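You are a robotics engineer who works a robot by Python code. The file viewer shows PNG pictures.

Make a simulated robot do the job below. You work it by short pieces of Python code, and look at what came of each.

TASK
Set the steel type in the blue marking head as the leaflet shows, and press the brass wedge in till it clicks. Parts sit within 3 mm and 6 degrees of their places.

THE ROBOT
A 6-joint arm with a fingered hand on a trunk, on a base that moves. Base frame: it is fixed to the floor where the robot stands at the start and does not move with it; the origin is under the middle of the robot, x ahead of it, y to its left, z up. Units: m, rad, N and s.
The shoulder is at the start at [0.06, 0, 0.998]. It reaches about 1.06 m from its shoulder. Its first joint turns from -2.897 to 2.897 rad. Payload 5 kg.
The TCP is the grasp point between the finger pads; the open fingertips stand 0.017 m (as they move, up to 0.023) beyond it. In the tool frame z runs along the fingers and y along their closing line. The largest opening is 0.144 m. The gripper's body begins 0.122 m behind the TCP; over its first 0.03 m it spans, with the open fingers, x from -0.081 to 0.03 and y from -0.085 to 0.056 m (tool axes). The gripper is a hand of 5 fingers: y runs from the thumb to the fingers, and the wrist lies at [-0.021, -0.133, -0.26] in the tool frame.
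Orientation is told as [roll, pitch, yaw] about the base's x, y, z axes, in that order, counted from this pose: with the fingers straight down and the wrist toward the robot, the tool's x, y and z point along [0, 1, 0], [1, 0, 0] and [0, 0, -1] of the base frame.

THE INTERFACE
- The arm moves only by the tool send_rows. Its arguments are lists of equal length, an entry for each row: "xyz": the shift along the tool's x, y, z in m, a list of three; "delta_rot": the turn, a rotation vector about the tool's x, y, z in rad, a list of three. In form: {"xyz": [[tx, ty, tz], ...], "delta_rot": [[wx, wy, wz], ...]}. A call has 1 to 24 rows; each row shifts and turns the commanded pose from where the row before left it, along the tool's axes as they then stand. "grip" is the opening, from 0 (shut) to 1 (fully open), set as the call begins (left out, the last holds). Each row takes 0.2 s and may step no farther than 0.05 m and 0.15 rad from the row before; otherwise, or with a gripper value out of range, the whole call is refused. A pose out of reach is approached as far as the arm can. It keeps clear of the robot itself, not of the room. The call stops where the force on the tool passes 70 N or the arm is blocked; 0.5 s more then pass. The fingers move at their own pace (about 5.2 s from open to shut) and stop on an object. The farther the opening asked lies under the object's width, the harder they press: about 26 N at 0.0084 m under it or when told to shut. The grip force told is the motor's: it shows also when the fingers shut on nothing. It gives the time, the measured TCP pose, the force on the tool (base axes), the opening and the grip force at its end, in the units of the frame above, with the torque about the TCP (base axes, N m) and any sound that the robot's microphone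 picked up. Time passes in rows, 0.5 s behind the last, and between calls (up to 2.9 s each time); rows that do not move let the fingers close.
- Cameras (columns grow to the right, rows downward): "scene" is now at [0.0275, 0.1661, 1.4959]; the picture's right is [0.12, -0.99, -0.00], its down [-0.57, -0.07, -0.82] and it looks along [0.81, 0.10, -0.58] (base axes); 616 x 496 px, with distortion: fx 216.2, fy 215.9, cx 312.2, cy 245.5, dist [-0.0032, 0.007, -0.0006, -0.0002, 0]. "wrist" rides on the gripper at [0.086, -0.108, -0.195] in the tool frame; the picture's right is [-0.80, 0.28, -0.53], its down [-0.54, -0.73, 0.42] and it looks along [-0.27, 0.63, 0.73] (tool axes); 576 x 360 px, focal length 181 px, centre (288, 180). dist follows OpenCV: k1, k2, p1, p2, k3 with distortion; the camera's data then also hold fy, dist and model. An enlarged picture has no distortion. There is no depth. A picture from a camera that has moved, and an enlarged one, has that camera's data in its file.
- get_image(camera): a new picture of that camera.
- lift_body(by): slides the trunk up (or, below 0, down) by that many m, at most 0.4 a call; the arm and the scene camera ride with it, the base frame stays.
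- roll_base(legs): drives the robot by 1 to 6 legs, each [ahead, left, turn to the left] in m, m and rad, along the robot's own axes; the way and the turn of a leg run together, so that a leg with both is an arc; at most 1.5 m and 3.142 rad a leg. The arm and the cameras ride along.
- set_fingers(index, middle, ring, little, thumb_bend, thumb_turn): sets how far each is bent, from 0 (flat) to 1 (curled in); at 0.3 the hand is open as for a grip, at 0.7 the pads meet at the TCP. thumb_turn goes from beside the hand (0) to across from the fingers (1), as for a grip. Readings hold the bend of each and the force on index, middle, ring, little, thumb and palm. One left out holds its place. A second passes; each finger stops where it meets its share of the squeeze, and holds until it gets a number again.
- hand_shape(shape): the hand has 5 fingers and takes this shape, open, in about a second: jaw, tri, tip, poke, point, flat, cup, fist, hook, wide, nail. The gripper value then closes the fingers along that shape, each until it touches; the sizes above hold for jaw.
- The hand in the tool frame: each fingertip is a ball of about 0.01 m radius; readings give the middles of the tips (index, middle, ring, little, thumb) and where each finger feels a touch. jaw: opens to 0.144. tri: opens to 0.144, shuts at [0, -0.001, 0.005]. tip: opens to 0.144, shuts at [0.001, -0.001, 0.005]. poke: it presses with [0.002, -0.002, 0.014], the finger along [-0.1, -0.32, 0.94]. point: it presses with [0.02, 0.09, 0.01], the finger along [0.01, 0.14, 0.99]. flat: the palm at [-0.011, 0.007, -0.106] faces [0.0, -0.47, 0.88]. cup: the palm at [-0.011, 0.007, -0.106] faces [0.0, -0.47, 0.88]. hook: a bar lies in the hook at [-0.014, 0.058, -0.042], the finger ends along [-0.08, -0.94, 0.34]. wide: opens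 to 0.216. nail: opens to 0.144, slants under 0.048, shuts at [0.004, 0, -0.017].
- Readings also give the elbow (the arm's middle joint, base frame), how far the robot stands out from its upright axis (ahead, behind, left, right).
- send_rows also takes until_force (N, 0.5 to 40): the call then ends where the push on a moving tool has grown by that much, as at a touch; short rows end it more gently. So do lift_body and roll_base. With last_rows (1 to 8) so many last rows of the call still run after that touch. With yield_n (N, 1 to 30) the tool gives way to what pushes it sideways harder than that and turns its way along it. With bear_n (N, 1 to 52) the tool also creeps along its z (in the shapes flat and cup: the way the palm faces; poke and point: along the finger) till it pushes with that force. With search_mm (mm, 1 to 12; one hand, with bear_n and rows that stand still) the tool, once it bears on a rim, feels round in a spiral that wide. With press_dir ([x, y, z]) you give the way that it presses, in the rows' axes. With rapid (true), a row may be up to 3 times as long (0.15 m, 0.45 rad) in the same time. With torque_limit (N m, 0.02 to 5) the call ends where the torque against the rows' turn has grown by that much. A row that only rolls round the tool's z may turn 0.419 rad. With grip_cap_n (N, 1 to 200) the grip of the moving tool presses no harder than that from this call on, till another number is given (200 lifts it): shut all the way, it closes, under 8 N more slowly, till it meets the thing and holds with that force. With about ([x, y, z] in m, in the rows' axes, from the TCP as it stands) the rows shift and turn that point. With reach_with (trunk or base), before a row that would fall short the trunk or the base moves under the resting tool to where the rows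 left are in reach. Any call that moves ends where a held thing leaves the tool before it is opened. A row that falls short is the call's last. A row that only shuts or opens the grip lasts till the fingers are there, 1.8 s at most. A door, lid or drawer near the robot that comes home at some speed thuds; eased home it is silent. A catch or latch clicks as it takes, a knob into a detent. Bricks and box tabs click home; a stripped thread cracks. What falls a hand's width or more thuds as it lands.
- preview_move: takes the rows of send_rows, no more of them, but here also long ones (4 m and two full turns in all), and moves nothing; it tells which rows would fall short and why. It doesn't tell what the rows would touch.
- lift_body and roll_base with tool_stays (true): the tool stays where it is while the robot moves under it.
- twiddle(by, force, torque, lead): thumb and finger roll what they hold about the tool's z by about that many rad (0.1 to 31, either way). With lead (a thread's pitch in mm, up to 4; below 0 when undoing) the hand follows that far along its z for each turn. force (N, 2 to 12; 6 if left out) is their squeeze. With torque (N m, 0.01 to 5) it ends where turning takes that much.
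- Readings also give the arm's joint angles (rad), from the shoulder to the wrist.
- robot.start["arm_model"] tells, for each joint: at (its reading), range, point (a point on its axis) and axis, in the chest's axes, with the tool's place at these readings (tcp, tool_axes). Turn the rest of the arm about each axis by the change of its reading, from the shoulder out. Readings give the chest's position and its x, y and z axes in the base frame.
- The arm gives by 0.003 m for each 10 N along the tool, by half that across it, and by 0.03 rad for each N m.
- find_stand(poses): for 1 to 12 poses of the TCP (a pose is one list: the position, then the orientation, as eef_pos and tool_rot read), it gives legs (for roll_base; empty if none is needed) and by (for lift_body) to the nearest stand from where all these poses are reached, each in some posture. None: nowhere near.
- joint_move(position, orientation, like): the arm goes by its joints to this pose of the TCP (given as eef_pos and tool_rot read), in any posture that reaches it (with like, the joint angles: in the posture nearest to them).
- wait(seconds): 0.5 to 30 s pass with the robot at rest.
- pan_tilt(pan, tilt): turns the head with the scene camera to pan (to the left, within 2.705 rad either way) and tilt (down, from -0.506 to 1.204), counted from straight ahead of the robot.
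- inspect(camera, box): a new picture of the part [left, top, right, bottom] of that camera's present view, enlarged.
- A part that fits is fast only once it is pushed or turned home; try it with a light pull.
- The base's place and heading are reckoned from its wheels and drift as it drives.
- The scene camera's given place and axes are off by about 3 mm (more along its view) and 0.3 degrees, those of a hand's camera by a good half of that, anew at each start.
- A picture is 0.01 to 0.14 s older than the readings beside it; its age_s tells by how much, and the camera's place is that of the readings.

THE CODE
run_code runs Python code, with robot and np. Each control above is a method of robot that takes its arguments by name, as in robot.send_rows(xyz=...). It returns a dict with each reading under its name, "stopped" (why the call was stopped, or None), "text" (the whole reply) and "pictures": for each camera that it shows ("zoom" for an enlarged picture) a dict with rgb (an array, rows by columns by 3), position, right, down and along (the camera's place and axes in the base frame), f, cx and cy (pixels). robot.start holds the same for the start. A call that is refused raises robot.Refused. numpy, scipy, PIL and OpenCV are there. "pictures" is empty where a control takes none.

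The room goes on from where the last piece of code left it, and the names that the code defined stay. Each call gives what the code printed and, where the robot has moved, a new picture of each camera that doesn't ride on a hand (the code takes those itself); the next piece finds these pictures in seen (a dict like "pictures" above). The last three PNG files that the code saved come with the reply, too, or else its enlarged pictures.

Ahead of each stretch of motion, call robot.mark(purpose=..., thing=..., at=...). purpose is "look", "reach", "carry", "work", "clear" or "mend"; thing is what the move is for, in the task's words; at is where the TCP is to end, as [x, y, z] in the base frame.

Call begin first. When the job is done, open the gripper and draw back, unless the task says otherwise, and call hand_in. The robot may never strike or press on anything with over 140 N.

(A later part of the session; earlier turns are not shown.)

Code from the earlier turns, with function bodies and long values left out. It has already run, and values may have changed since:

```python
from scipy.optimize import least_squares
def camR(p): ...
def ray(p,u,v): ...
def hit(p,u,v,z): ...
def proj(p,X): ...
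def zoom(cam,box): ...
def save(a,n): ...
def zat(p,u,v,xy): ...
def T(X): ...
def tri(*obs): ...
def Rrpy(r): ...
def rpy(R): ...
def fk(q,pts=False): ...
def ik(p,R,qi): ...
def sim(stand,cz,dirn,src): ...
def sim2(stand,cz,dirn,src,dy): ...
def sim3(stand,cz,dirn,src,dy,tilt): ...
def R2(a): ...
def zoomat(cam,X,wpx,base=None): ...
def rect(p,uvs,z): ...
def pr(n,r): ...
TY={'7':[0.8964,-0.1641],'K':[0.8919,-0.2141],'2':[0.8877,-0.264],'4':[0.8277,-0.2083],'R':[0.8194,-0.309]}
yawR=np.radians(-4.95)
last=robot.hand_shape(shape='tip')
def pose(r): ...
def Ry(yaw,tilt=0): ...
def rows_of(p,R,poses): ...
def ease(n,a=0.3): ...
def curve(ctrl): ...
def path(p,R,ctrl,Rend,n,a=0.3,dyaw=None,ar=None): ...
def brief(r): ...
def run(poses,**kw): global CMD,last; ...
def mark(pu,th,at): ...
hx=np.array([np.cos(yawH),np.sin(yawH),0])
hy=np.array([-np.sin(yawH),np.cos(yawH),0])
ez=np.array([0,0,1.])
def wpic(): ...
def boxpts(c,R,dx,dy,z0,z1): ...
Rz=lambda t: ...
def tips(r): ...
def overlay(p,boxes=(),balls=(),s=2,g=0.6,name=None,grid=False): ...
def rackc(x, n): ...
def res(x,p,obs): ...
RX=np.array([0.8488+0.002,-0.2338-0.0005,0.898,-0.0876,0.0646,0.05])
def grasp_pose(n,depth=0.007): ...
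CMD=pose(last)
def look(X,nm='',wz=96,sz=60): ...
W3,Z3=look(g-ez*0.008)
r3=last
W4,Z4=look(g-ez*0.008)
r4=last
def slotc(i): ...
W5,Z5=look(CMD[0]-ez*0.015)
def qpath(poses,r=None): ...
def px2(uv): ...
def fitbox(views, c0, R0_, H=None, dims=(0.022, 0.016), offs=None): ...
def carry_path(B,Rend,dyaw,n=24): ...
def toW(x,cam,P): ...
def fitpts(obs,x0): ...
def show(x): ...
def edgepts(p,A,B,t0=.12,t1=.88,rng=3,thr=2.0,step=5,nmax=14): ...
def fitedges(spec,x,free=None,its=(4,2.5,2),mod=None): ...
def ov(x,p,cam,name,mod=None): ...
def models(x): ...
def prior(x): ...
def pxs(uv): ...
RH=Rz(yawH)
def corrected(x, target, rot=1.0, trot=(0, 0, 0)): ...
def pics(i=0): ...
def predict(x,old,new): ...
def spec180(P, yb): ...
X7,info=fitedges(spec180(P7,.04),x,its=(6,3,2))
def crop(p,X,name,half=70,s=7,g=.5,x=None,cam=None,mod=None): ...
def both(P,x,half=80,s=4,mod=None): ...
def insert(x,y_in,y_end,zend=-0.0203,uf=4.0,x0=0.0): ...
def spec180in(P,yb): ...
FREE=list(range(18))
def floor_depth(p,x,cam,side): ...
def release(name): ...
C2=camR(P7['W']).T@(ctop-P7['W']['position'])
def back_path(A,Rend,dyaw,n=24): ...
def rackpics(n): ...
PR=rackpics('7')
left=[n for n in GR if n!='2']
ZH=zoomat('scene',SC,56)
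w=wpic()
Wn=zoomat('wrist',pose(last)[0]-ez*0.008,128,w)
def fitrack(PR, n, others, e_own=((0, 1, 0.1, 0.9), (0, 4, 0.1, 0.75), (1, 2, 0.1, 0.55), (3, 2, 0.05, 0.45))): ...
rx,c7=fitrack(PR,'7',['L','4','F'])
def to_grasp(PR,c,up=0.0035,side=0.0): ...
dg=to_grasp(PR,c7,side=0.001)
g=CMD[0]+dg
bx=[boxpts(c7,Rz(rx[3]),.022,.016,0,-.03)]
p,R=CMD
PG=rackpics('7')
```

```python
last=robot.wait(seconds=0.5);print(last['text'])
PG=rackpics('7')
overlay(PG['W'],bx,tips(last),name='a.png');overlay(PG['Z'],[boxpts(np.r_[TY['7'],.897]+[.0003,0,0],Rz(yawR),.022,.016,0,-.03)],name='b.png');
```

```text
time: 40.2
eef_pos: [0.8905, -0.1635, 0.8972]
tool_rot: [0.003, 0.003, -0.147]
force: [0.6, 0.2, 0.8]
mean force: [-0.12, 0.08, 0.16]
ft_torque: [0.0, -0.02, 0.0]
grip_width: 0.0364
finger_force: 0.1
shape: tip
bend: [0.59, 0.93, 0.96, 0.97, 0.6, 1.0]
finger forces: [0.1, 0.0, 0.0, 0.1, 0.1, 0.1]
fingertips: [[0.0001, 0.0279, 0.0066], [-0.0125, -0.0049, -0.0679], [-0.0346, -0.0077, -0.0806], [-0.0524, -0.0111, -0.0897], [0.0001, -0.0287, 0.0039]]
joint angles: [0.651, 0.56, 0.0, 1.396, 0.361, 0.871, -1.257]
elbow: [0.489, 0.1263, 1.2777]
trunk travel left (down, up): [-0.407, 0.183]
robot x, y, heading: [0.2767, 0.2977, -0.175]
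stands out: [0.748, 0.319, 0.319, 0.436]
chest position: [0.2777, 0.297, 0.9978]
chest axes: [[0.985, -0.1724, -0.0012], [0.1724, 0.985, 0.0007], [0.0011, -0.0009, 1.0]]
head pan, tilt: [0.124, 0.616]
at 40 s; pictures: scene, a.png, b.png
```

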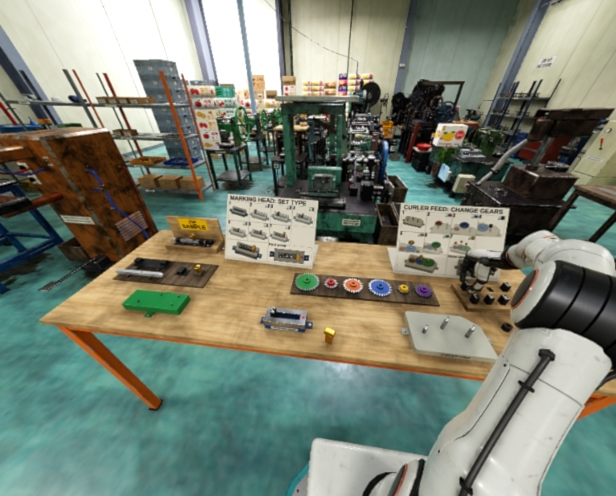

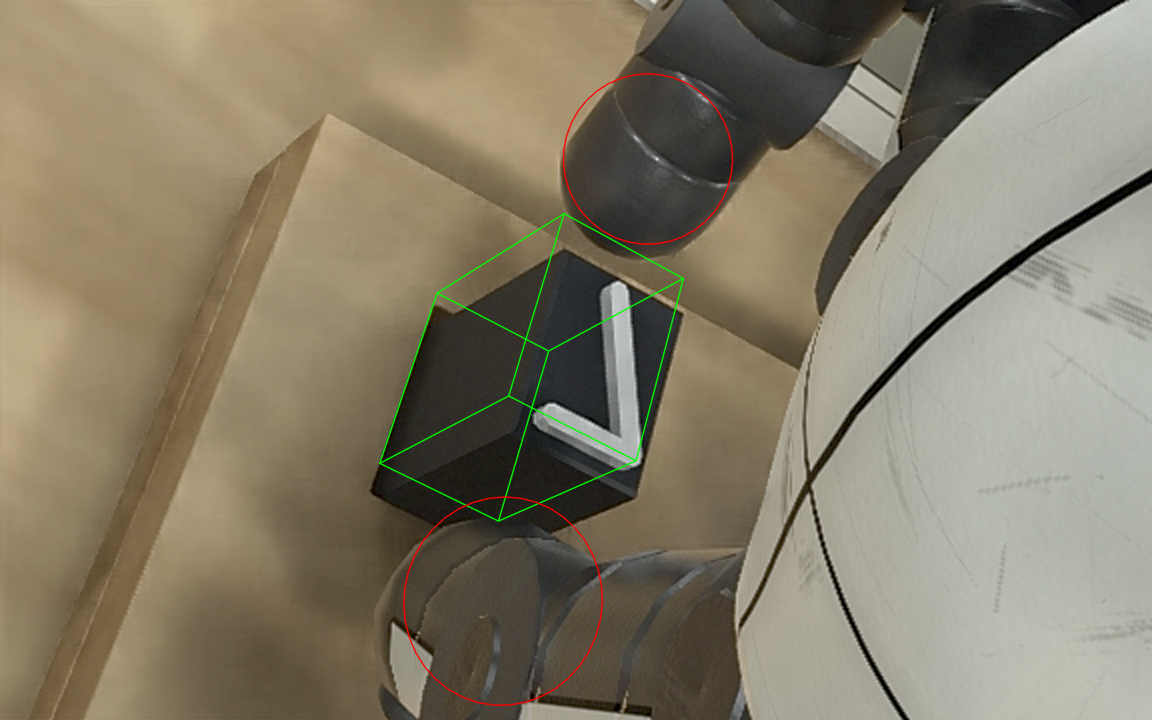

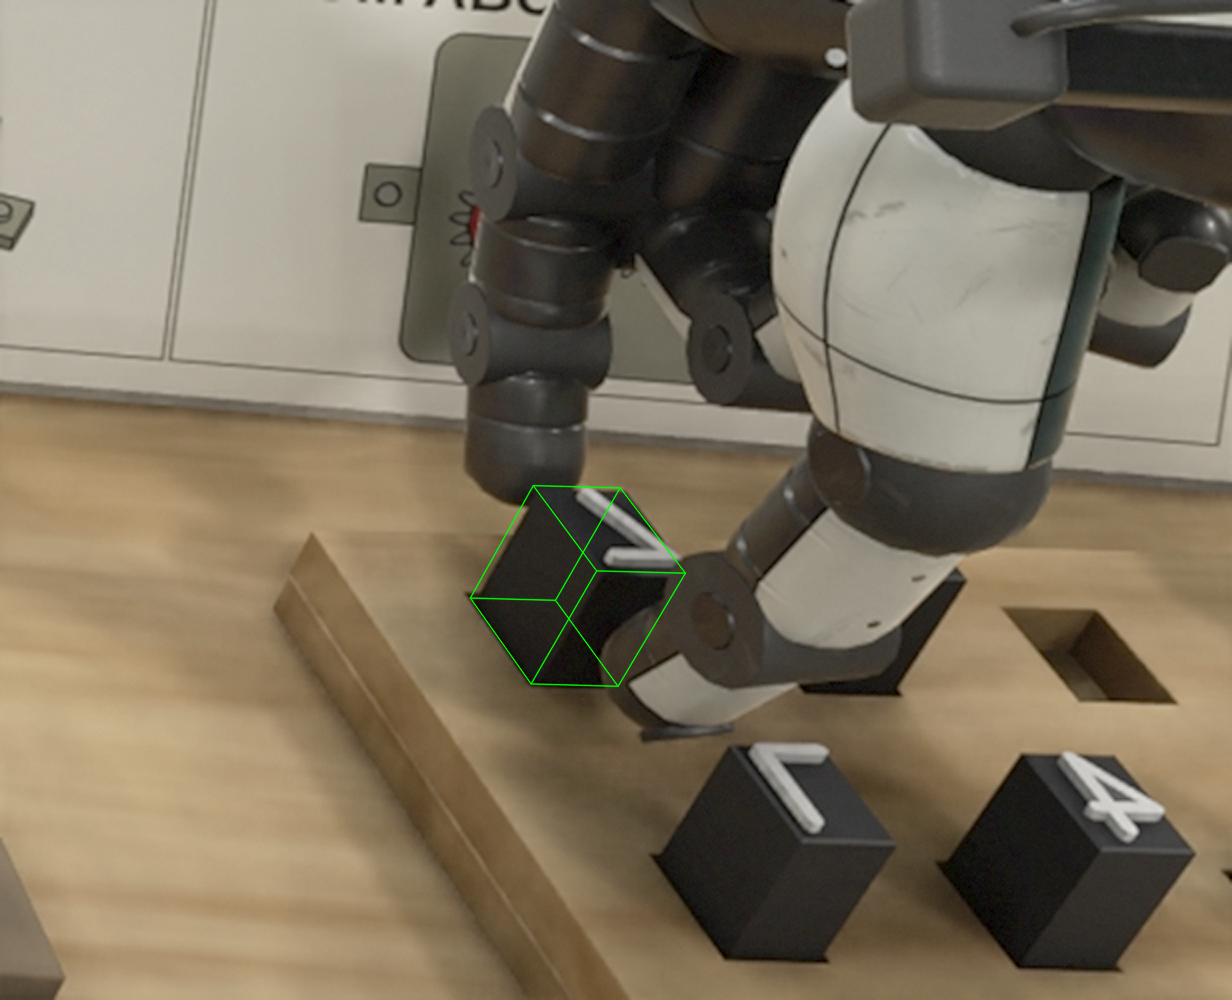

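```python
def topc(p,uvs,z): return np.mean([hit(p,*px2(u),z) for u in uvs],0)
c=topc(PG['W'],[(566,249),(684,314),(637,497),(516,432)],0.898)
print(c,to_grasp(PG,c))
# same two-camera fit as for the 2 in the hand
off2=np.array([0.0092,-0.0048,-0.0005])
def stereo(W,uw,Z,uz,k):
    Zs=dict(Z);Zs['position']=np.array(Z['position'])-off2
    return tri((W,*px2(uw)),(Zs,*px2(uz)))
for nm,W,uw,Z,uz in [('7',PG['W'],(566,249),PG['Z'],(538,491)),('2 held',W5,(624,218),Z5,(574,363)),('K',W3,(322,68),Z3,(366,391))]:
    X,e=stereo(W,uw,Z,uz,0);print(nm,X,e,'below cam',W['position'][2]-X[2])
print(PG['W']['position']+camR(PG['W'])@C2)
```

```text
[ 0.8872 -0.163   0.898 ] [-0.0008  0.0007 -0.0003]
7 [ 0.9027 -0.1586  0.8916] 0.0005993457140732397 below cam 0.20057786730901084
2 held [ 0.8826 -0.2545  0.9671] 0.00026627588715471114 below cam 0.19304812215959966
K [ 0.8957 -0.2221  0.8952] 0.0004907066588897554 below cam 0.19677541009376942
[ 0.8879 -0.1637  0.9018]
at 40 s; pictures: none, as the robot has not moved
```

```python
def fitrack2(Pics,others,x0=None):
    x=np.r_[(RX if x0 is None else x0)[:4],.0216,.0155]
    def bp(x,m): return boxpts(rackc(np.r_[x[:4],RX[4:]],m),Rz(x[3]),x[4],x[5],0,-.03)
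    for rng in (7,3,2):
        E=[(p,m,e,edgepts(p,*bp(x,m)[list(e[:2])],*e[2:],rng=rng)) for p in Pics for m in others for e in ((0,4,.1,.75),(2,6,.1,.75),(0,1,.1,.9),(1,2,.1,.9))]
        def f(y):
            out=[]
            for p,m,e,pts in E:
                a,b=proj(p,bp(y,m)[list(e[:2])]);u=(b-a)/np.linalg.norm(b-a);out.append((pts-a)@[-u[1],u[0]])
            return np.r_[np.concatenate(out),(y[2]-.8975)/.004,(y[4:]-[.0216,.0155])/.0002]
        s=least_squares(f,x,x_scale=1e-3,loss='cauchy',f_scale=.5);x=s.x
    print(x,np.median(np.abs(s.fun)));return np.r_[x[:4],RX[4:]]
rx=fitrack2([PG['Wb']],['L','4','F'],np.array([.849,-.234,.898,-.0876]))
overlay(PG['Wb'],[boxpts(rackc(rx,n),Rz(rx[3]),.022,.016,0,-.03) for n in left],name='a.png');
c=topc(PG['W'],[(566,249),(684,314),(637,497),(516,432)],rx[2]);print(c,to_grasp(PG,c))
# the 2 when gripped, at the same known rack height
print('2 gripped: top z',(W4['position']+camR(W4)@C2)[2],'cam z',W4['position'][2],'now',PG['W']['position'][2],'fk',[ (np.array(r['chest axes']).T@fk(np.array(r['joint angles']))[0]+r['chest position']) for r in (r4,last)])
```

```text
[ 0.8493 -0.2341  0.8985 -0.0898  0.0221  0.0161] 0.05373818146412433
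[ 0.8869 -0.1627  0.8985] [-0.001   0.001   0.0003]
2 gripped: top z 0.8993647839979018 cam z 1.0894 now 1.0922 fk [array([ 0.8823, -0.263 ,  0.8959]), array([ 0.8896, -0.1629,  0.8979])]
at 40 s; pictures: a.png
```

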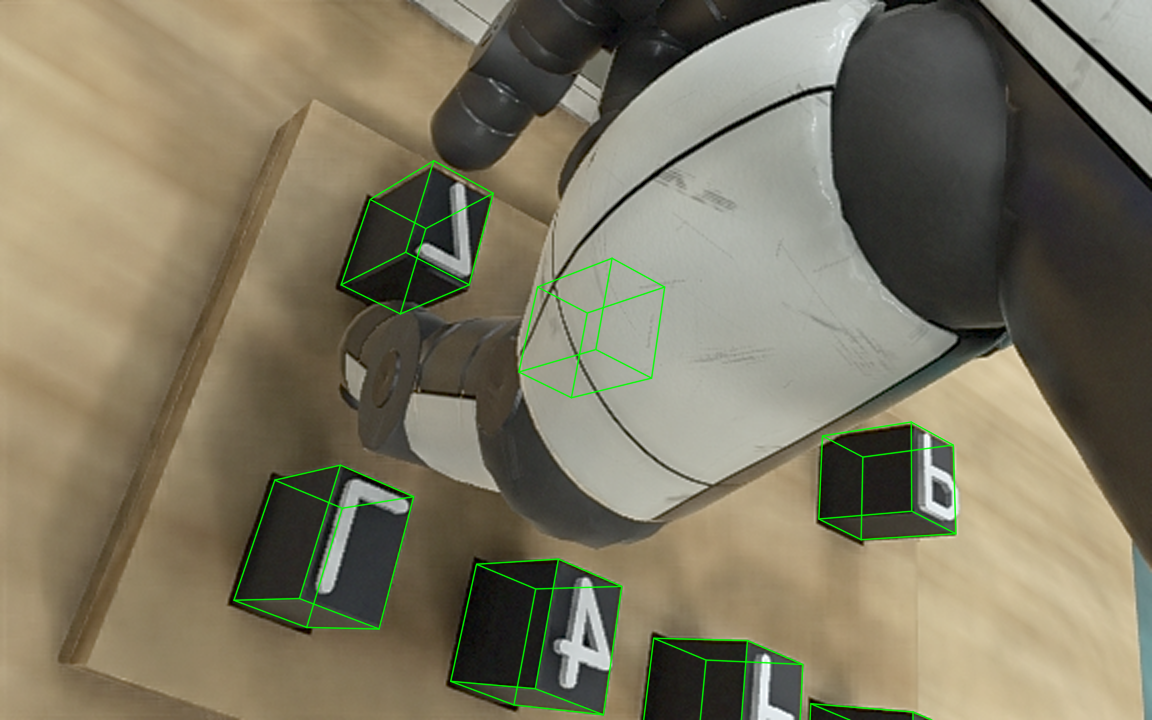

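```python
p,R=CMD
run([(p+[-0.0008,0.0007,0],R)]*5,grip=0.0,grip_cap_n=12)
PG=rackpics('7')
overlay(PG['W'],[],tips(last),name='a.png');overlay(PG['Z'],name='b.png');
```

```text
t 41.7 stopped None pos [0.8895, -0.1634, 0.8971] rot [0.003, 0.001, -0.147] F [-0.3, 0.1, 0.3] w 0.0166 ff [10.8, 0.0, 0.0, 0.0, 10.4, 0.1] 
 tips [0.001, 0.0169, 0.0059] [0.0003, -0.0211, 0.0045] q [0.651, 0.557, 0.0, 1.401, 0.365, 0.869, -1.257] chest [0.2777, 0.297, 0.9978]
   mean force [0.0, -0.02, 0.09]
   touch [[0.0009, 0.0109, 0.0068], None, None, None, [0.0005, -0.0119, 0.0039]]
   joints allow a turn about the tool's z of [0.524, -1.047]
 cmd [ 0.8909 -0.1632  0.8971] [ 0.    0.   -0.14]
at 42 s; pictures: scene, a.png, b.png
```

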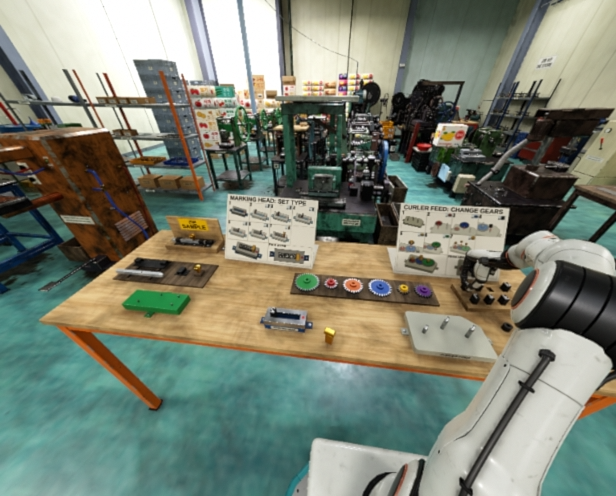

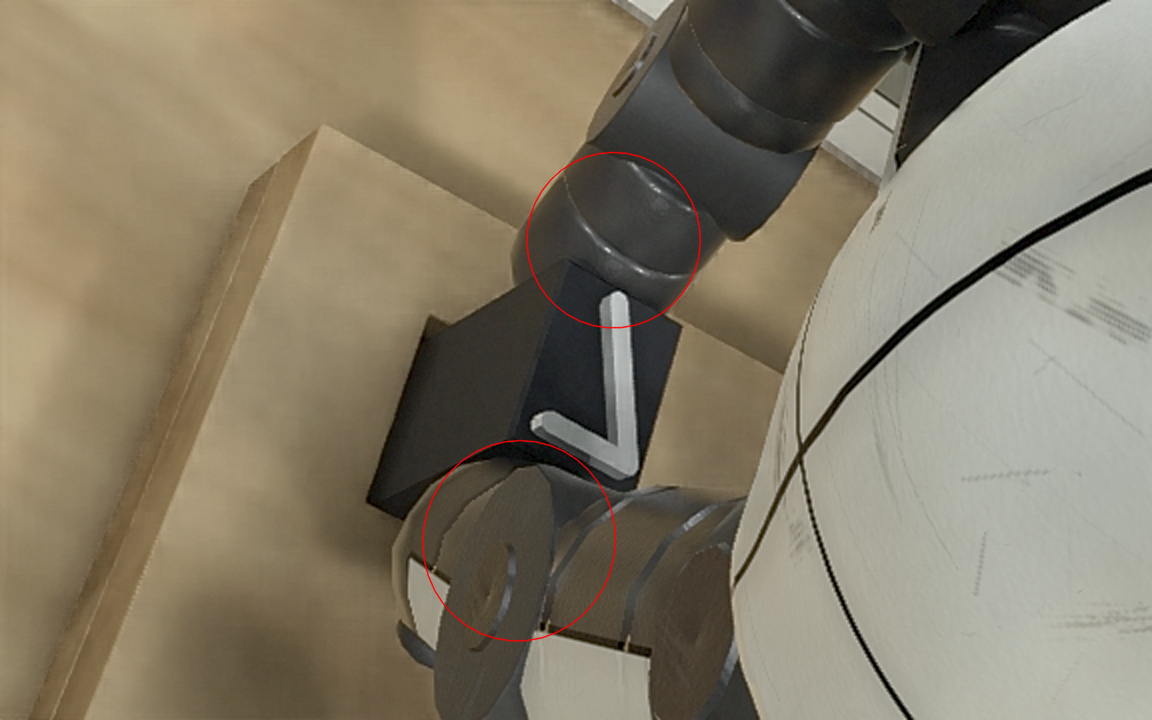

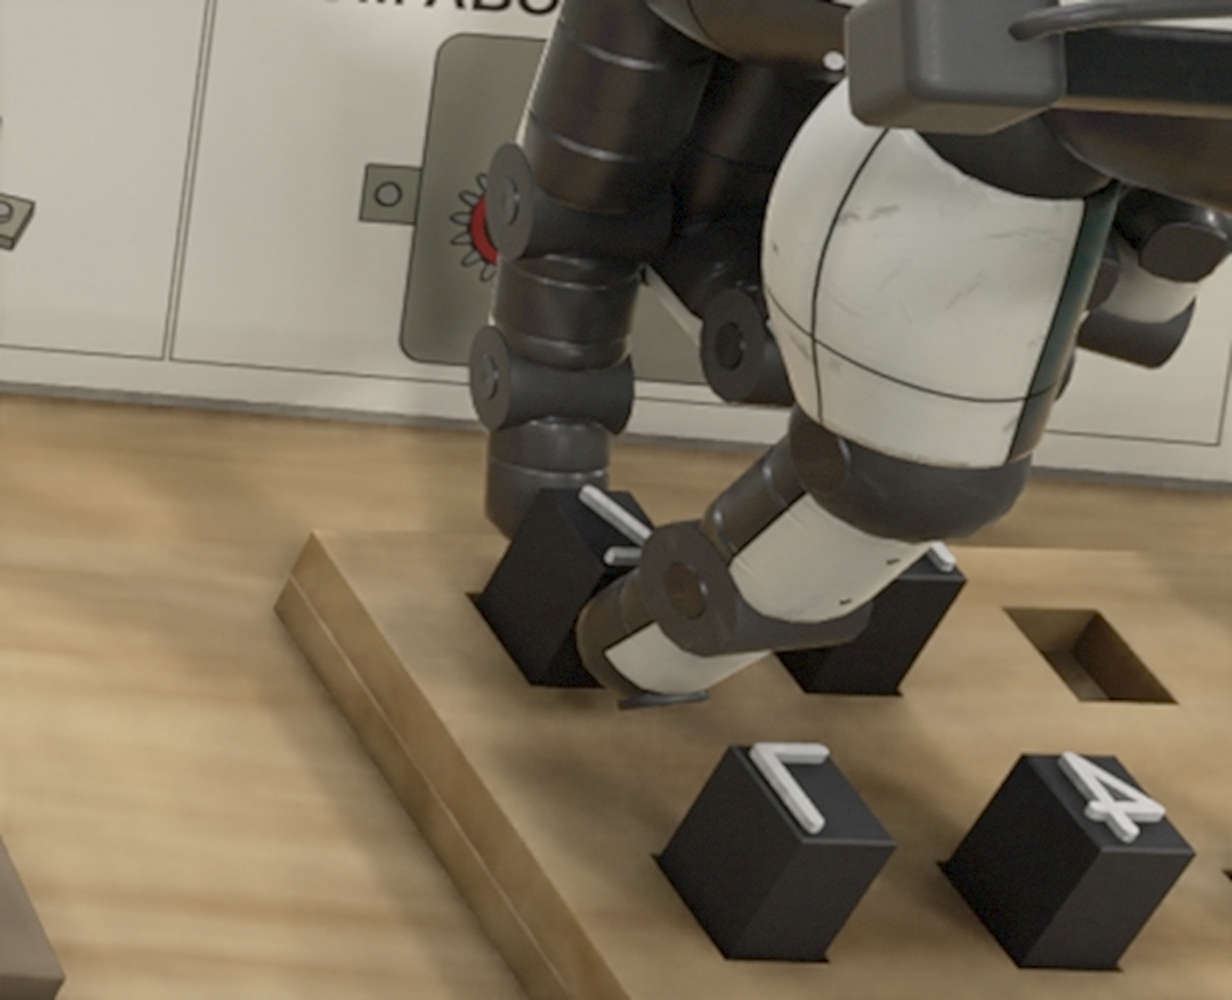

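```python
def lift(n,i):
    mark('carry','steel type '+n,slotc(i)+ez*0.02)
    p,R=CMD
    run(path(p,R,[p+ez*0.05,p+ez*0.07-hx*0.008],R,8))
    W,Z=look(CMD[0]-ez*0.015)
    c=W['position']+camR(W)@C2-ez*0.003
    overlay(W,[boxpts(c,Rz(RX[3]),.022,.016,0,-.04)],name='a.png');overlay(Z,name='b.png');return W,Z
W11,Z11=lift('7',1)
```

```text
t 43.7 stopped None pos [0.8814, -0.1622, 0.9674] rot [0.002, 0.001, -0.147] F [-0.5, -0.5, -1.9] w 0.0167 ff [11.0, 0.0, 0.0, 0.1, 11.1, 0.1] 
 tips [0.001, 0.0169, 0.0059] [0.0003, -0.0211, 0.0045] q [0.66, 0.49, 0.0, 1.328, 0.253, 1.014, -1.21] chest [0.2776, 0.297, 0.9978]
   touch [[0.0004, 0.0102, 0.0059], None, None, None, [0.0002, -0.012, 0.0045]]
   joints allow a turn about the tool's z of [2.269, -0.873]
 cmd [ 0.883  -0.1619  0.9671] [ 0.    0.   -0.14]
at 44 s; pictures: scene, a.png, b.png
```

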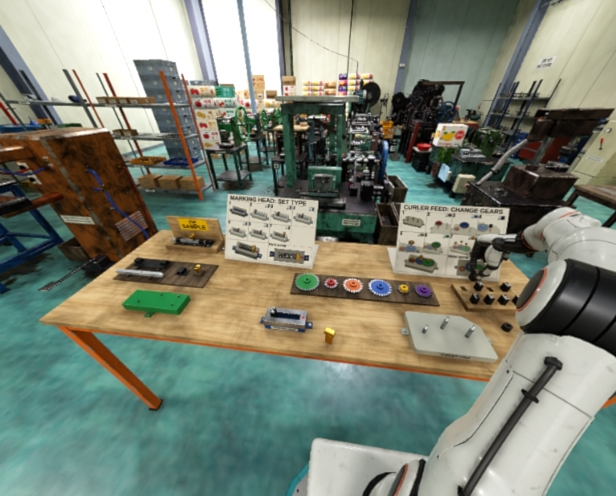

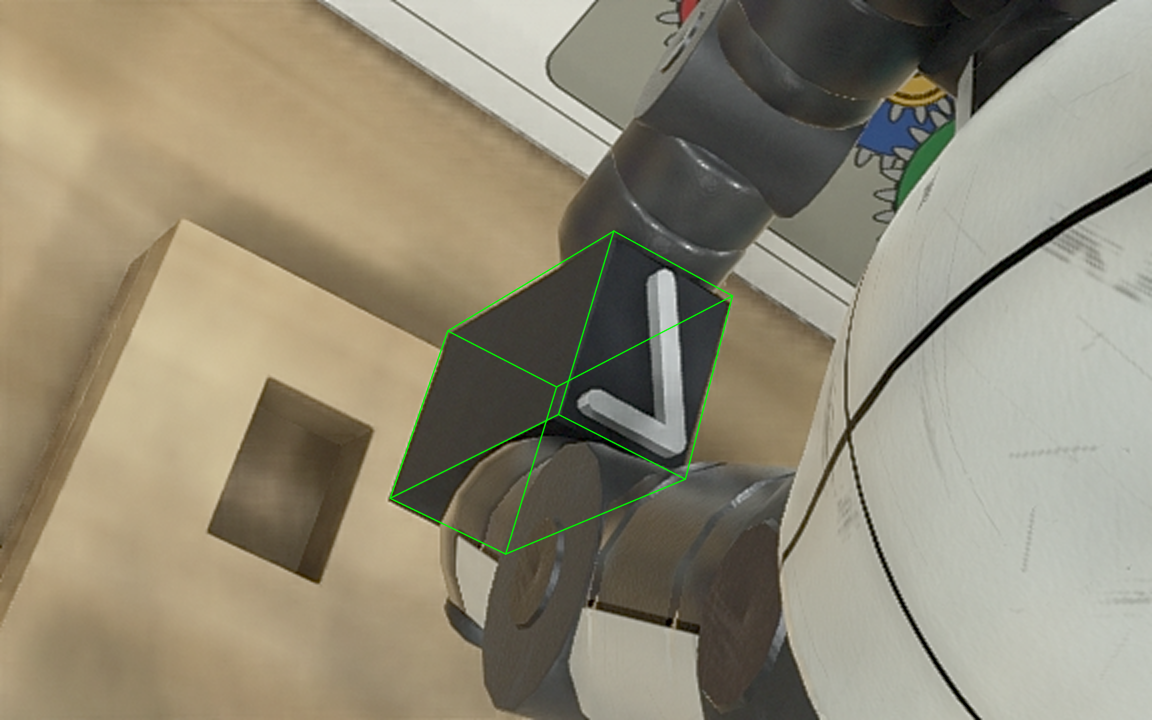

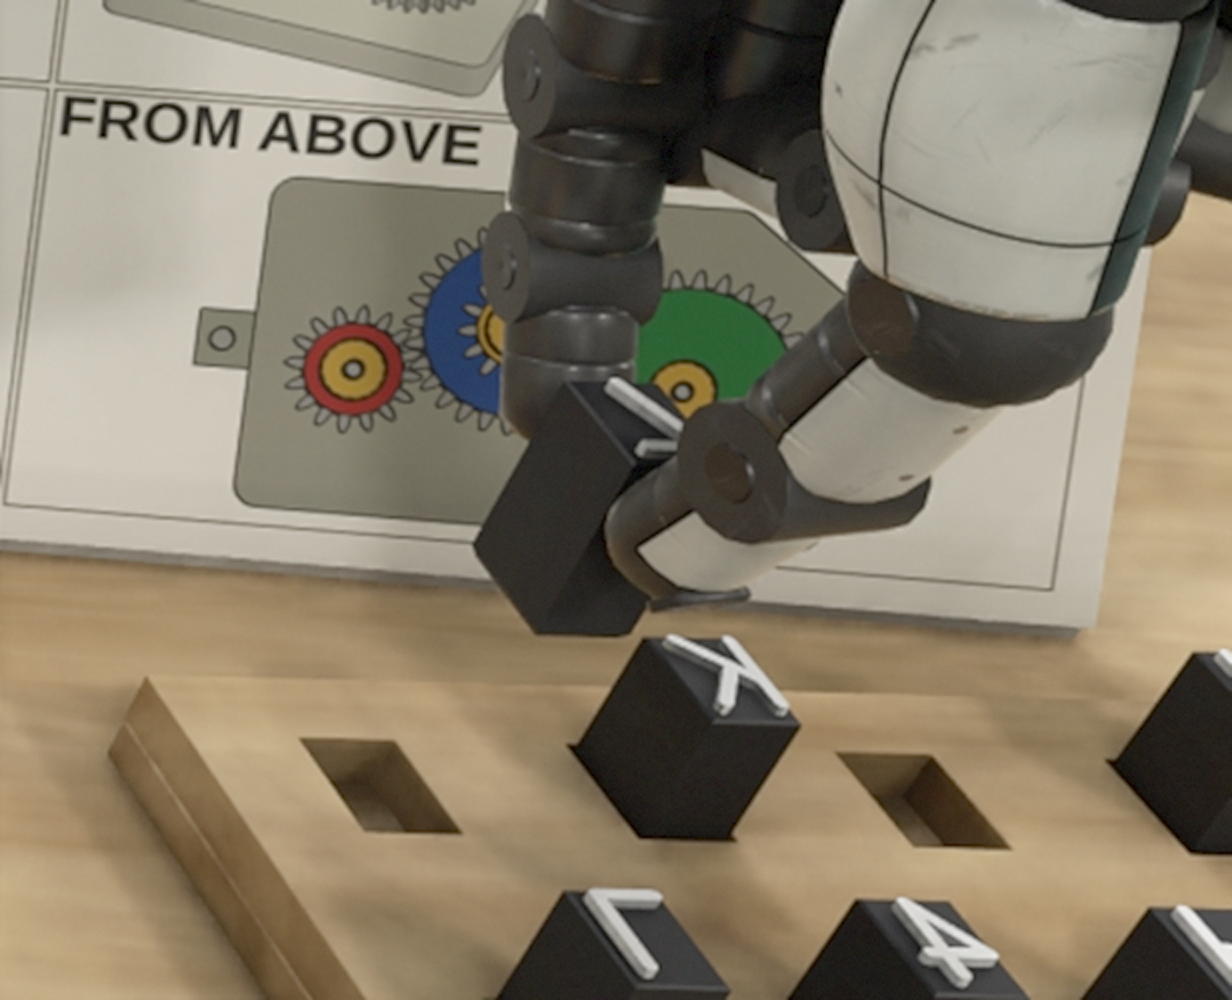

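```python
REF180=np.array([0.7916,0.5629,0.91])-hy*0.0408+ez*0.0146+ez*0.003   # TCP that puts a type's foot at the slot's top centre
B=REF180+hy*0.0195+ez*0.009
Rend=Rrpy([0.004,-0.007,2.912])
PP=carry_path(B,Rend,-np.pi)
x,d=rows_of(*CMD,PP);print(np.linalg.norm(x,axis=1).max(),np.linalg.norm(d,axis=1).max())
Q=qpath(PP);print(Q.min(0),Q.max(0));assert Q[:,5].max()<2.8
run(PP)
P12=pics()
def guess(P,xprev,drop=0.003):
    x=xprev.copy();W=P['W'];c=W['position']+camR(W)@C2-ez*(drop+0.04)
    x[12:15]=RH.T@(c-x[:3]);x[15:18]=0;return x
x=guess(P12,X7);show(x)
ov(x,P12['W'],'w','a.png');ov(x,P12['Z'],'s','b.png')
```

```text
0.040031092766160126 0.1463194411393158
[-0.5916  0.014   0.      1.2276 -1.2481  0.7328 -1.1594  0.    ] [0.6517 0.5988 0.     1.8416 0.2462 2.613  2.911  0.    ]
t 49.6 stopped None pos [0.7874, 0.5418, 0.9367] rot [0.004, -0.007, 2.909] F [0.1, -0.7, -0.8] w 0.0161 ff [11.2, 0.0, 0.0, 0.0, 11.3, 0.0] 
 tips [0.001, 0.0169, 0.0059] [-0.0007, -0.0216, 0.004] q [-0.567, 0.592, 0.0, 1.253, -0.478, 2.321, 2.911] chest [0.2785, 0.2983, 0.9971]
   touch [[0.0004, 0.0102, 0.0058], None, None, None, [-0.0001, -0.012, 0.0038]]
   joints allow a turn about the tool's z of [0.0, -3.665]
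 cmd [0.788  0.5419 0.9366] [ 0.004 -0.007  2.912]
headW [0.7848 0.5224 0.8897] [-0.2745 -0.2007 -0.2478] 
headS [0.7881 0.5225 0.891 ] [ 0.1824  0.0862 -0.0206] 
part bottom mm [-0.93 19.97  7.93] rot deg [0. 0. 0.] dims [ 55.95 135.84  22.85  98.14  40.  ]
at 50 s; pictures: scene, a.png, b.png
```

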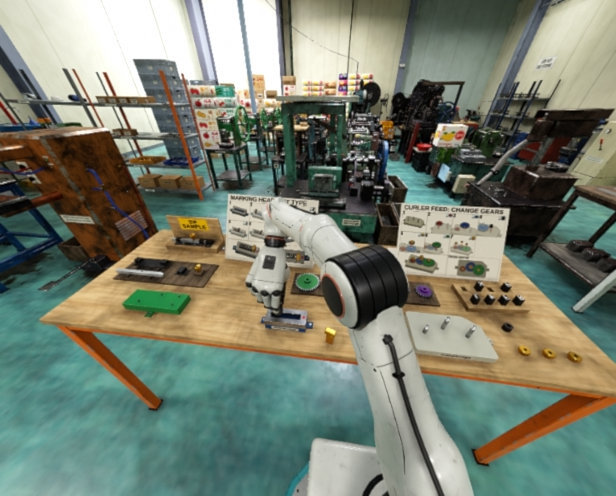

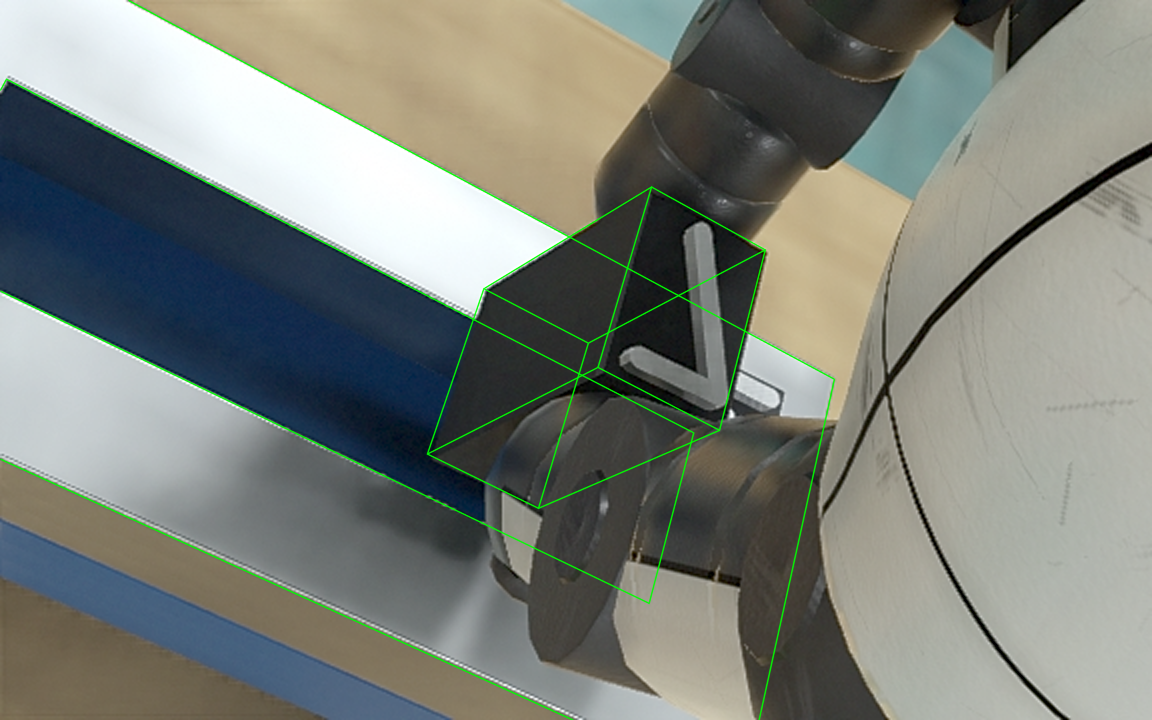

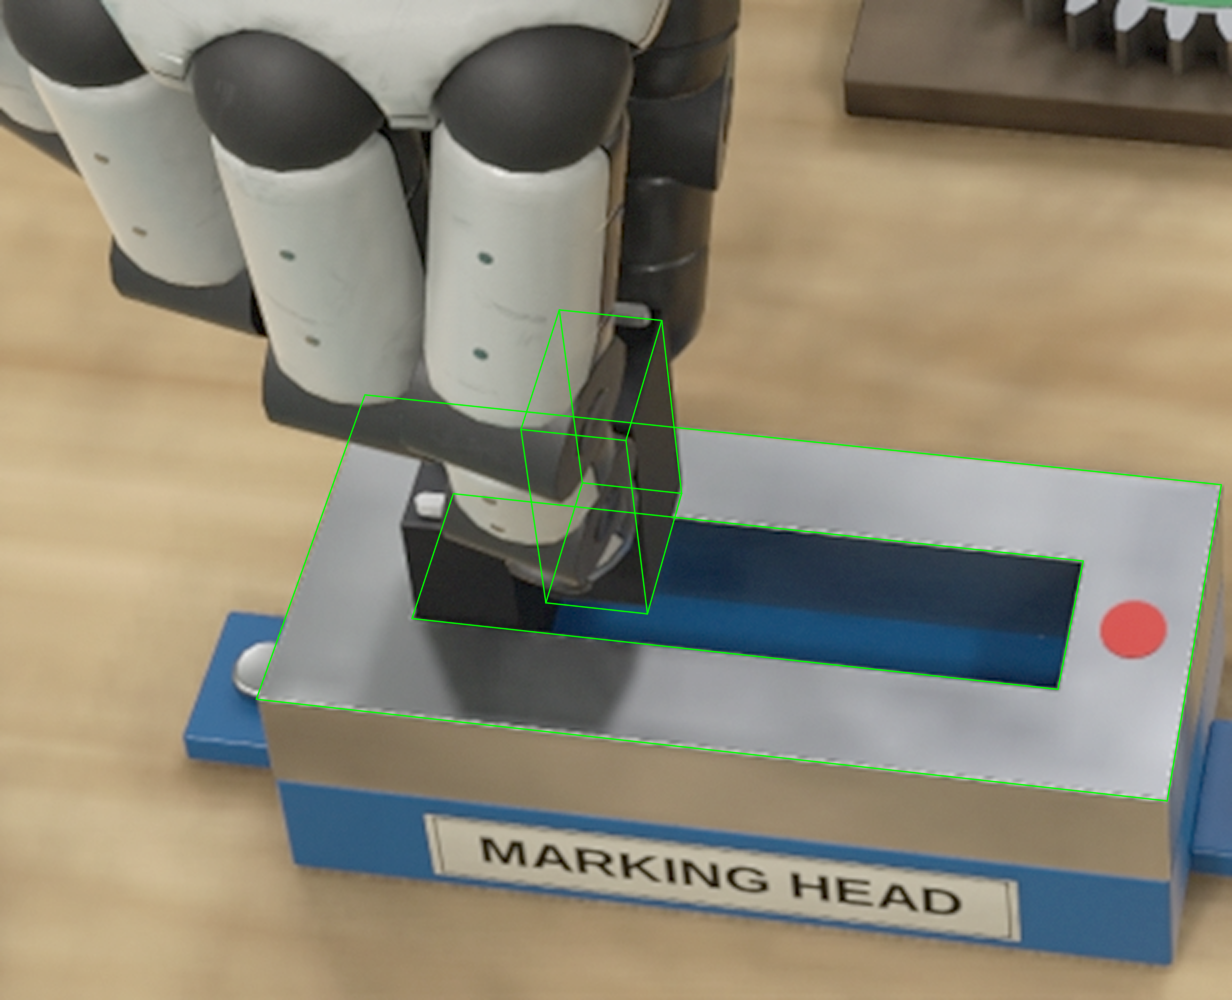

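```python
X12,info=fitedges(spec180(P12,.02),x,free=FREE,its=(3,2.5,2));show(X12);print([i for i in info if i[1]=='type'])
def seated(Z,y0,xprev,name='c.png'):
    # place of the last seated type from the scene camera: y and lean only
    x=xprev.copy();x[12:18]=[0,y0,-.018,0,0,0];x[23:26]=[.022,.016,.04]
    sp=[(Z,'s','head',[(3,2),(2,1),(1,0,.03,(y0+.05)/.136),(3,0)]),(Z,'s','slot',[(2,3),(2,1),(1,0,.03,(y0+.038)/.098)]),
        (Z,'s','type',[(1,5,.1,.9),(5,6,.05,.3),(2,6,.08,.48),(1,2),(2,3)])]
    x,info=fitedges(sp,x,free=list(range(6,15)),its=(3,2.5,2));print('seated',(x[12:15]*1e3).round(2),[i[2:] for i in info if i[1]=='type'])
    if name: ov(x,Z,'s',name)
    return x
xs=seated(ZH,.0408,X7)
both(P12,X12)
```

```text
headW [0.7848 0.5225 0.8899] [-0.4176 -0.6104 -0.1122] 
headS [0.7883 0.5224 0.8908] [0.3618 0.0908 0.0226] 
part bottom mm [-0.44 19.87  8.69] rot deg [0.15 1.01 1.41] dims [ 55.95 135.84  22.85  98.14  40.  ]
[('w', 'type', (2, 3), 4, 0.27, 0.28), ('w', 'type', (2, 1), 14, -0.29, 0.1), ('w', 'type', (2, 6), 12, 0.6, 0.57), ('w', 'type', (6, 5), 13, -0.09, 0.17), ('w', 'type', (1, 5), 11, -0.17, 0.58), ('w', 'type', (3, 0), 14, 0.12, 0.21), ('w', 'type', (5, 4), 3, 0.64, 0.06), ('s', 'type', (1, 5), 10, -0.29, 0.13), ('s', 'type', (5, 6), 9, 0.37, 0.53), ('s', 'type', (2, 6), 5, 0.1, 0.12), ('s', 'type', (6, 7), 3, -0.34, 0.09), ('s', 'type', (1, 2), 9, -0.25, 0.59)]
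seated [-18.47  33.4    7.35] [((1, 5), 10, -0.1, 0.18), ((5, 6), 3, 0.5, 0.06), ((1, 2), 9, 0.06, 0.17), ((2, 3), 8, -0.14, 0.17)]
at 50 s; pictures: c.png, a.png, b.png
```

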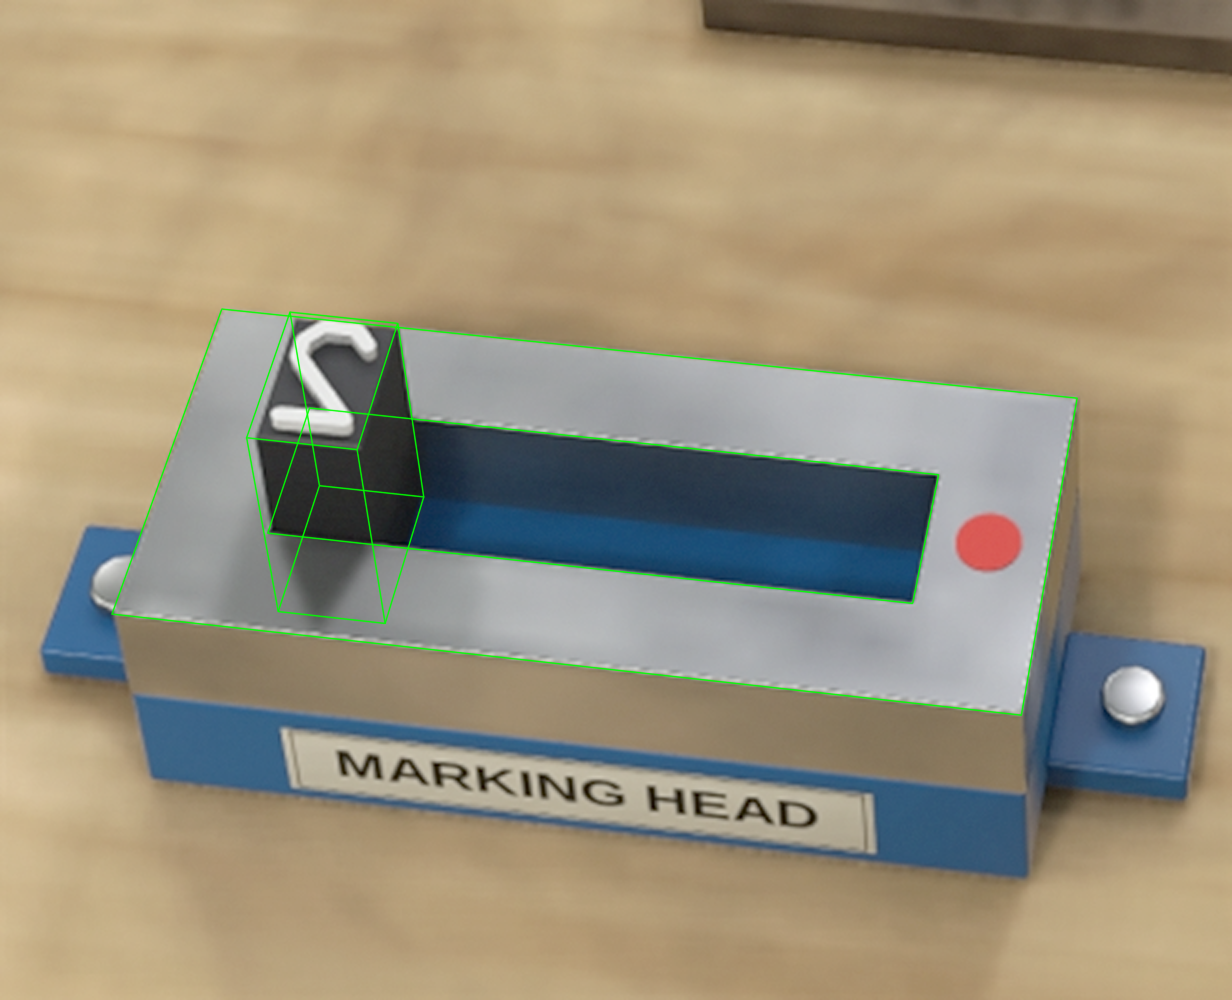

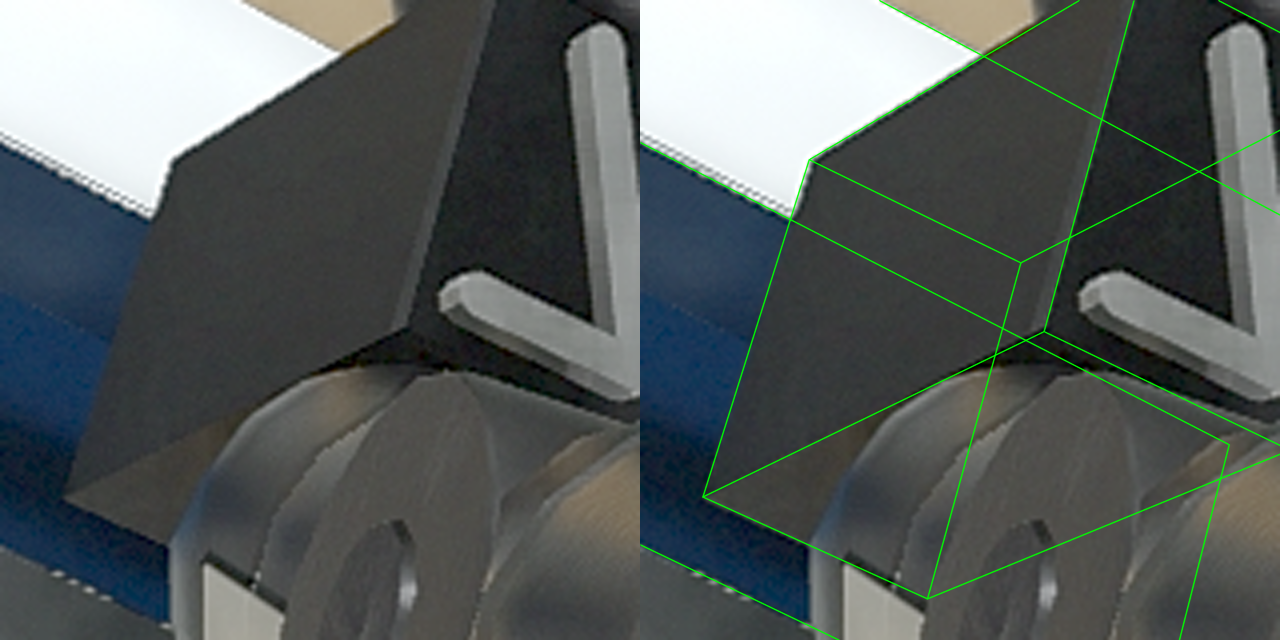

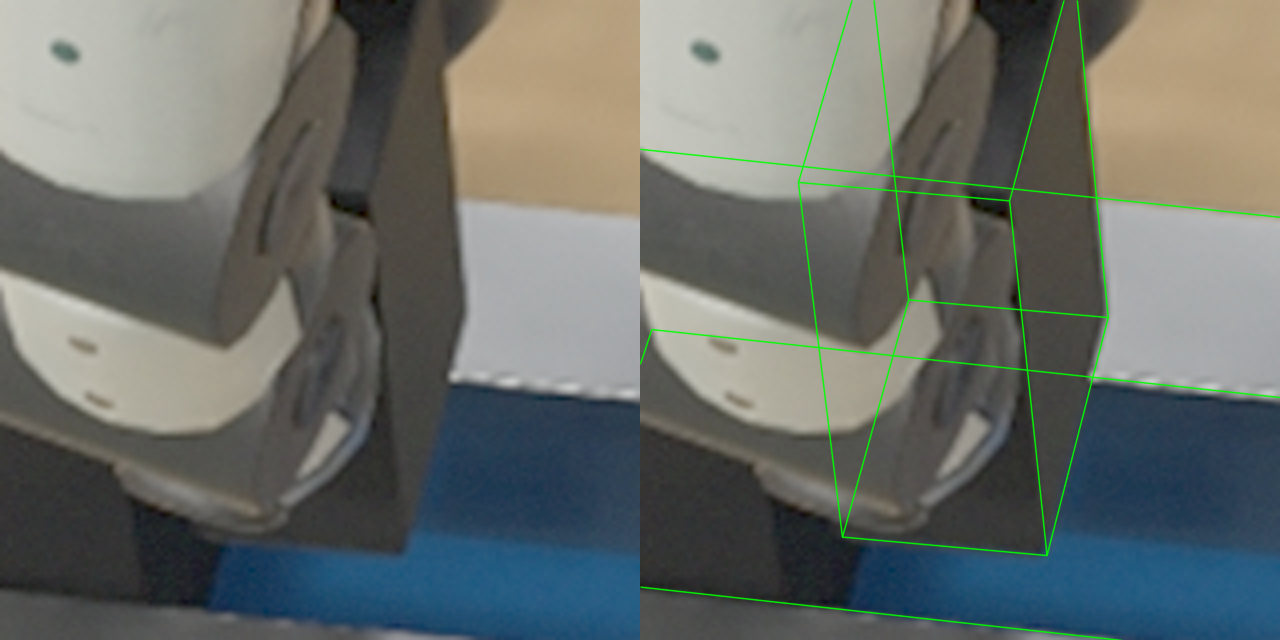

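```python
def seated(Z,y0,xprev,name='c.png'):
    x=xprev.copy();x[12:18]=[0,y0,-.018,0,0,0];x[23:26]=[.022,.016,.04]
    sp=[(Z,'s','head',[(3,2),(2,1),(1,0,.03,(y0+.05)/.136),(3,0)]),(Z,'s','slot',[(2,3),(2,1),(1,0,.03,(y0+.038)/.098)]),
        (Z,'s','type',[(1,5,.1,.9),(5,6,.05,.3),(2,6,.08,.48),(2,3)])]
    x,info=fitedges(sp,x,free=list(range(6,12))+[13,14],its=(3,2.5,2));print('seated',(x[12:15]*1e3).round(2),[i[2:] for i in info if i[1]=='type'])
    if name: ov(x,Z,'s',name)
    return x
xs=seated(ZH,.0408,X7,None)
y2=xs[13];assert .0400<y2<.0418
def insert2(x,y_in,y_end,zend=-0.0185,uf=4.0,rot=0.75):
    z0=x[14];y0=x[13]
    ps=[corrected(x,[x[12]*.6,y0+(y_in-y0)*.3,z0-.001],rot=rot*.3),corrected(x,[x[12]*.2,y0+(y_in-y0)*.7,(z0+.002)/2],rot=rot*.7),corrected(x,[0,y_in,.003],rot=rot)]
    for z in [0.0012,-0.0003,-0.002,-0.005,-0.0085,-0.012,-0.0145,-0.0163,-0.0175,zend]:
        ps.append(corrected(x,[0,np.interp(-z,[0.004,0.015],[y_in,y_end]),z],rot=rot))
    return run(ps,until_force=uf)
old=CMD
insert2(X12,y2-.016-.0013,y2-.016-.0003)
P13=pics();x=guess(P13,X12);show(x);both(P13,x,half=110,s=3)
```

```text
seated [  0.    40.71 -18.17] [((1, 5), 9, -0.05, 0.19), ((5, 6), 3, 0.34, 0.04), ((2, 3), 8, -0.06, 0.09)]
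t 52.5 stopped None pos [0.7869, 0.5456, 0.9092] rot [0.005, 0.003, 2.894] F [0.2, 0.1, 2.6] w 0.0149 ff [14.3, 0.0, 0.0, 0.1, 11.0, 0.1] 
 tips [0.001, 0.0169, 0.0059] [-0.0001, -0.0202, 0.0039] q [-0.572, 0.606, 0.0, 1.292, -0.407, 2.21, 2.983] chest [0.2783, 0.2983, 0.9972]
   touch [[0.0019, 0.0115, 0.009], None, None, None, [0.0003, -0.0124, 0.0036]]
   joints allow a turn about the tool's z of [0.0, -3.665]
 cmd [0.7887 0.5465 0.9094] [0.0051 0.0063 2.8935]
headW [0.7848 0.5225 0.8899] [-0.4176 -0.6104 -0.1122] 
headS [0.7883 0.5224 0.8908] [0.3618 0.0908 0.0226] 
part bottom mm [ -1.15  24.02 -17.09] rot deg [0. 0. 0.] dims [ 55.95 135.84  22.85  98.14  40.  ]
at 53 s; pictures: scene, a.png, b.png
```

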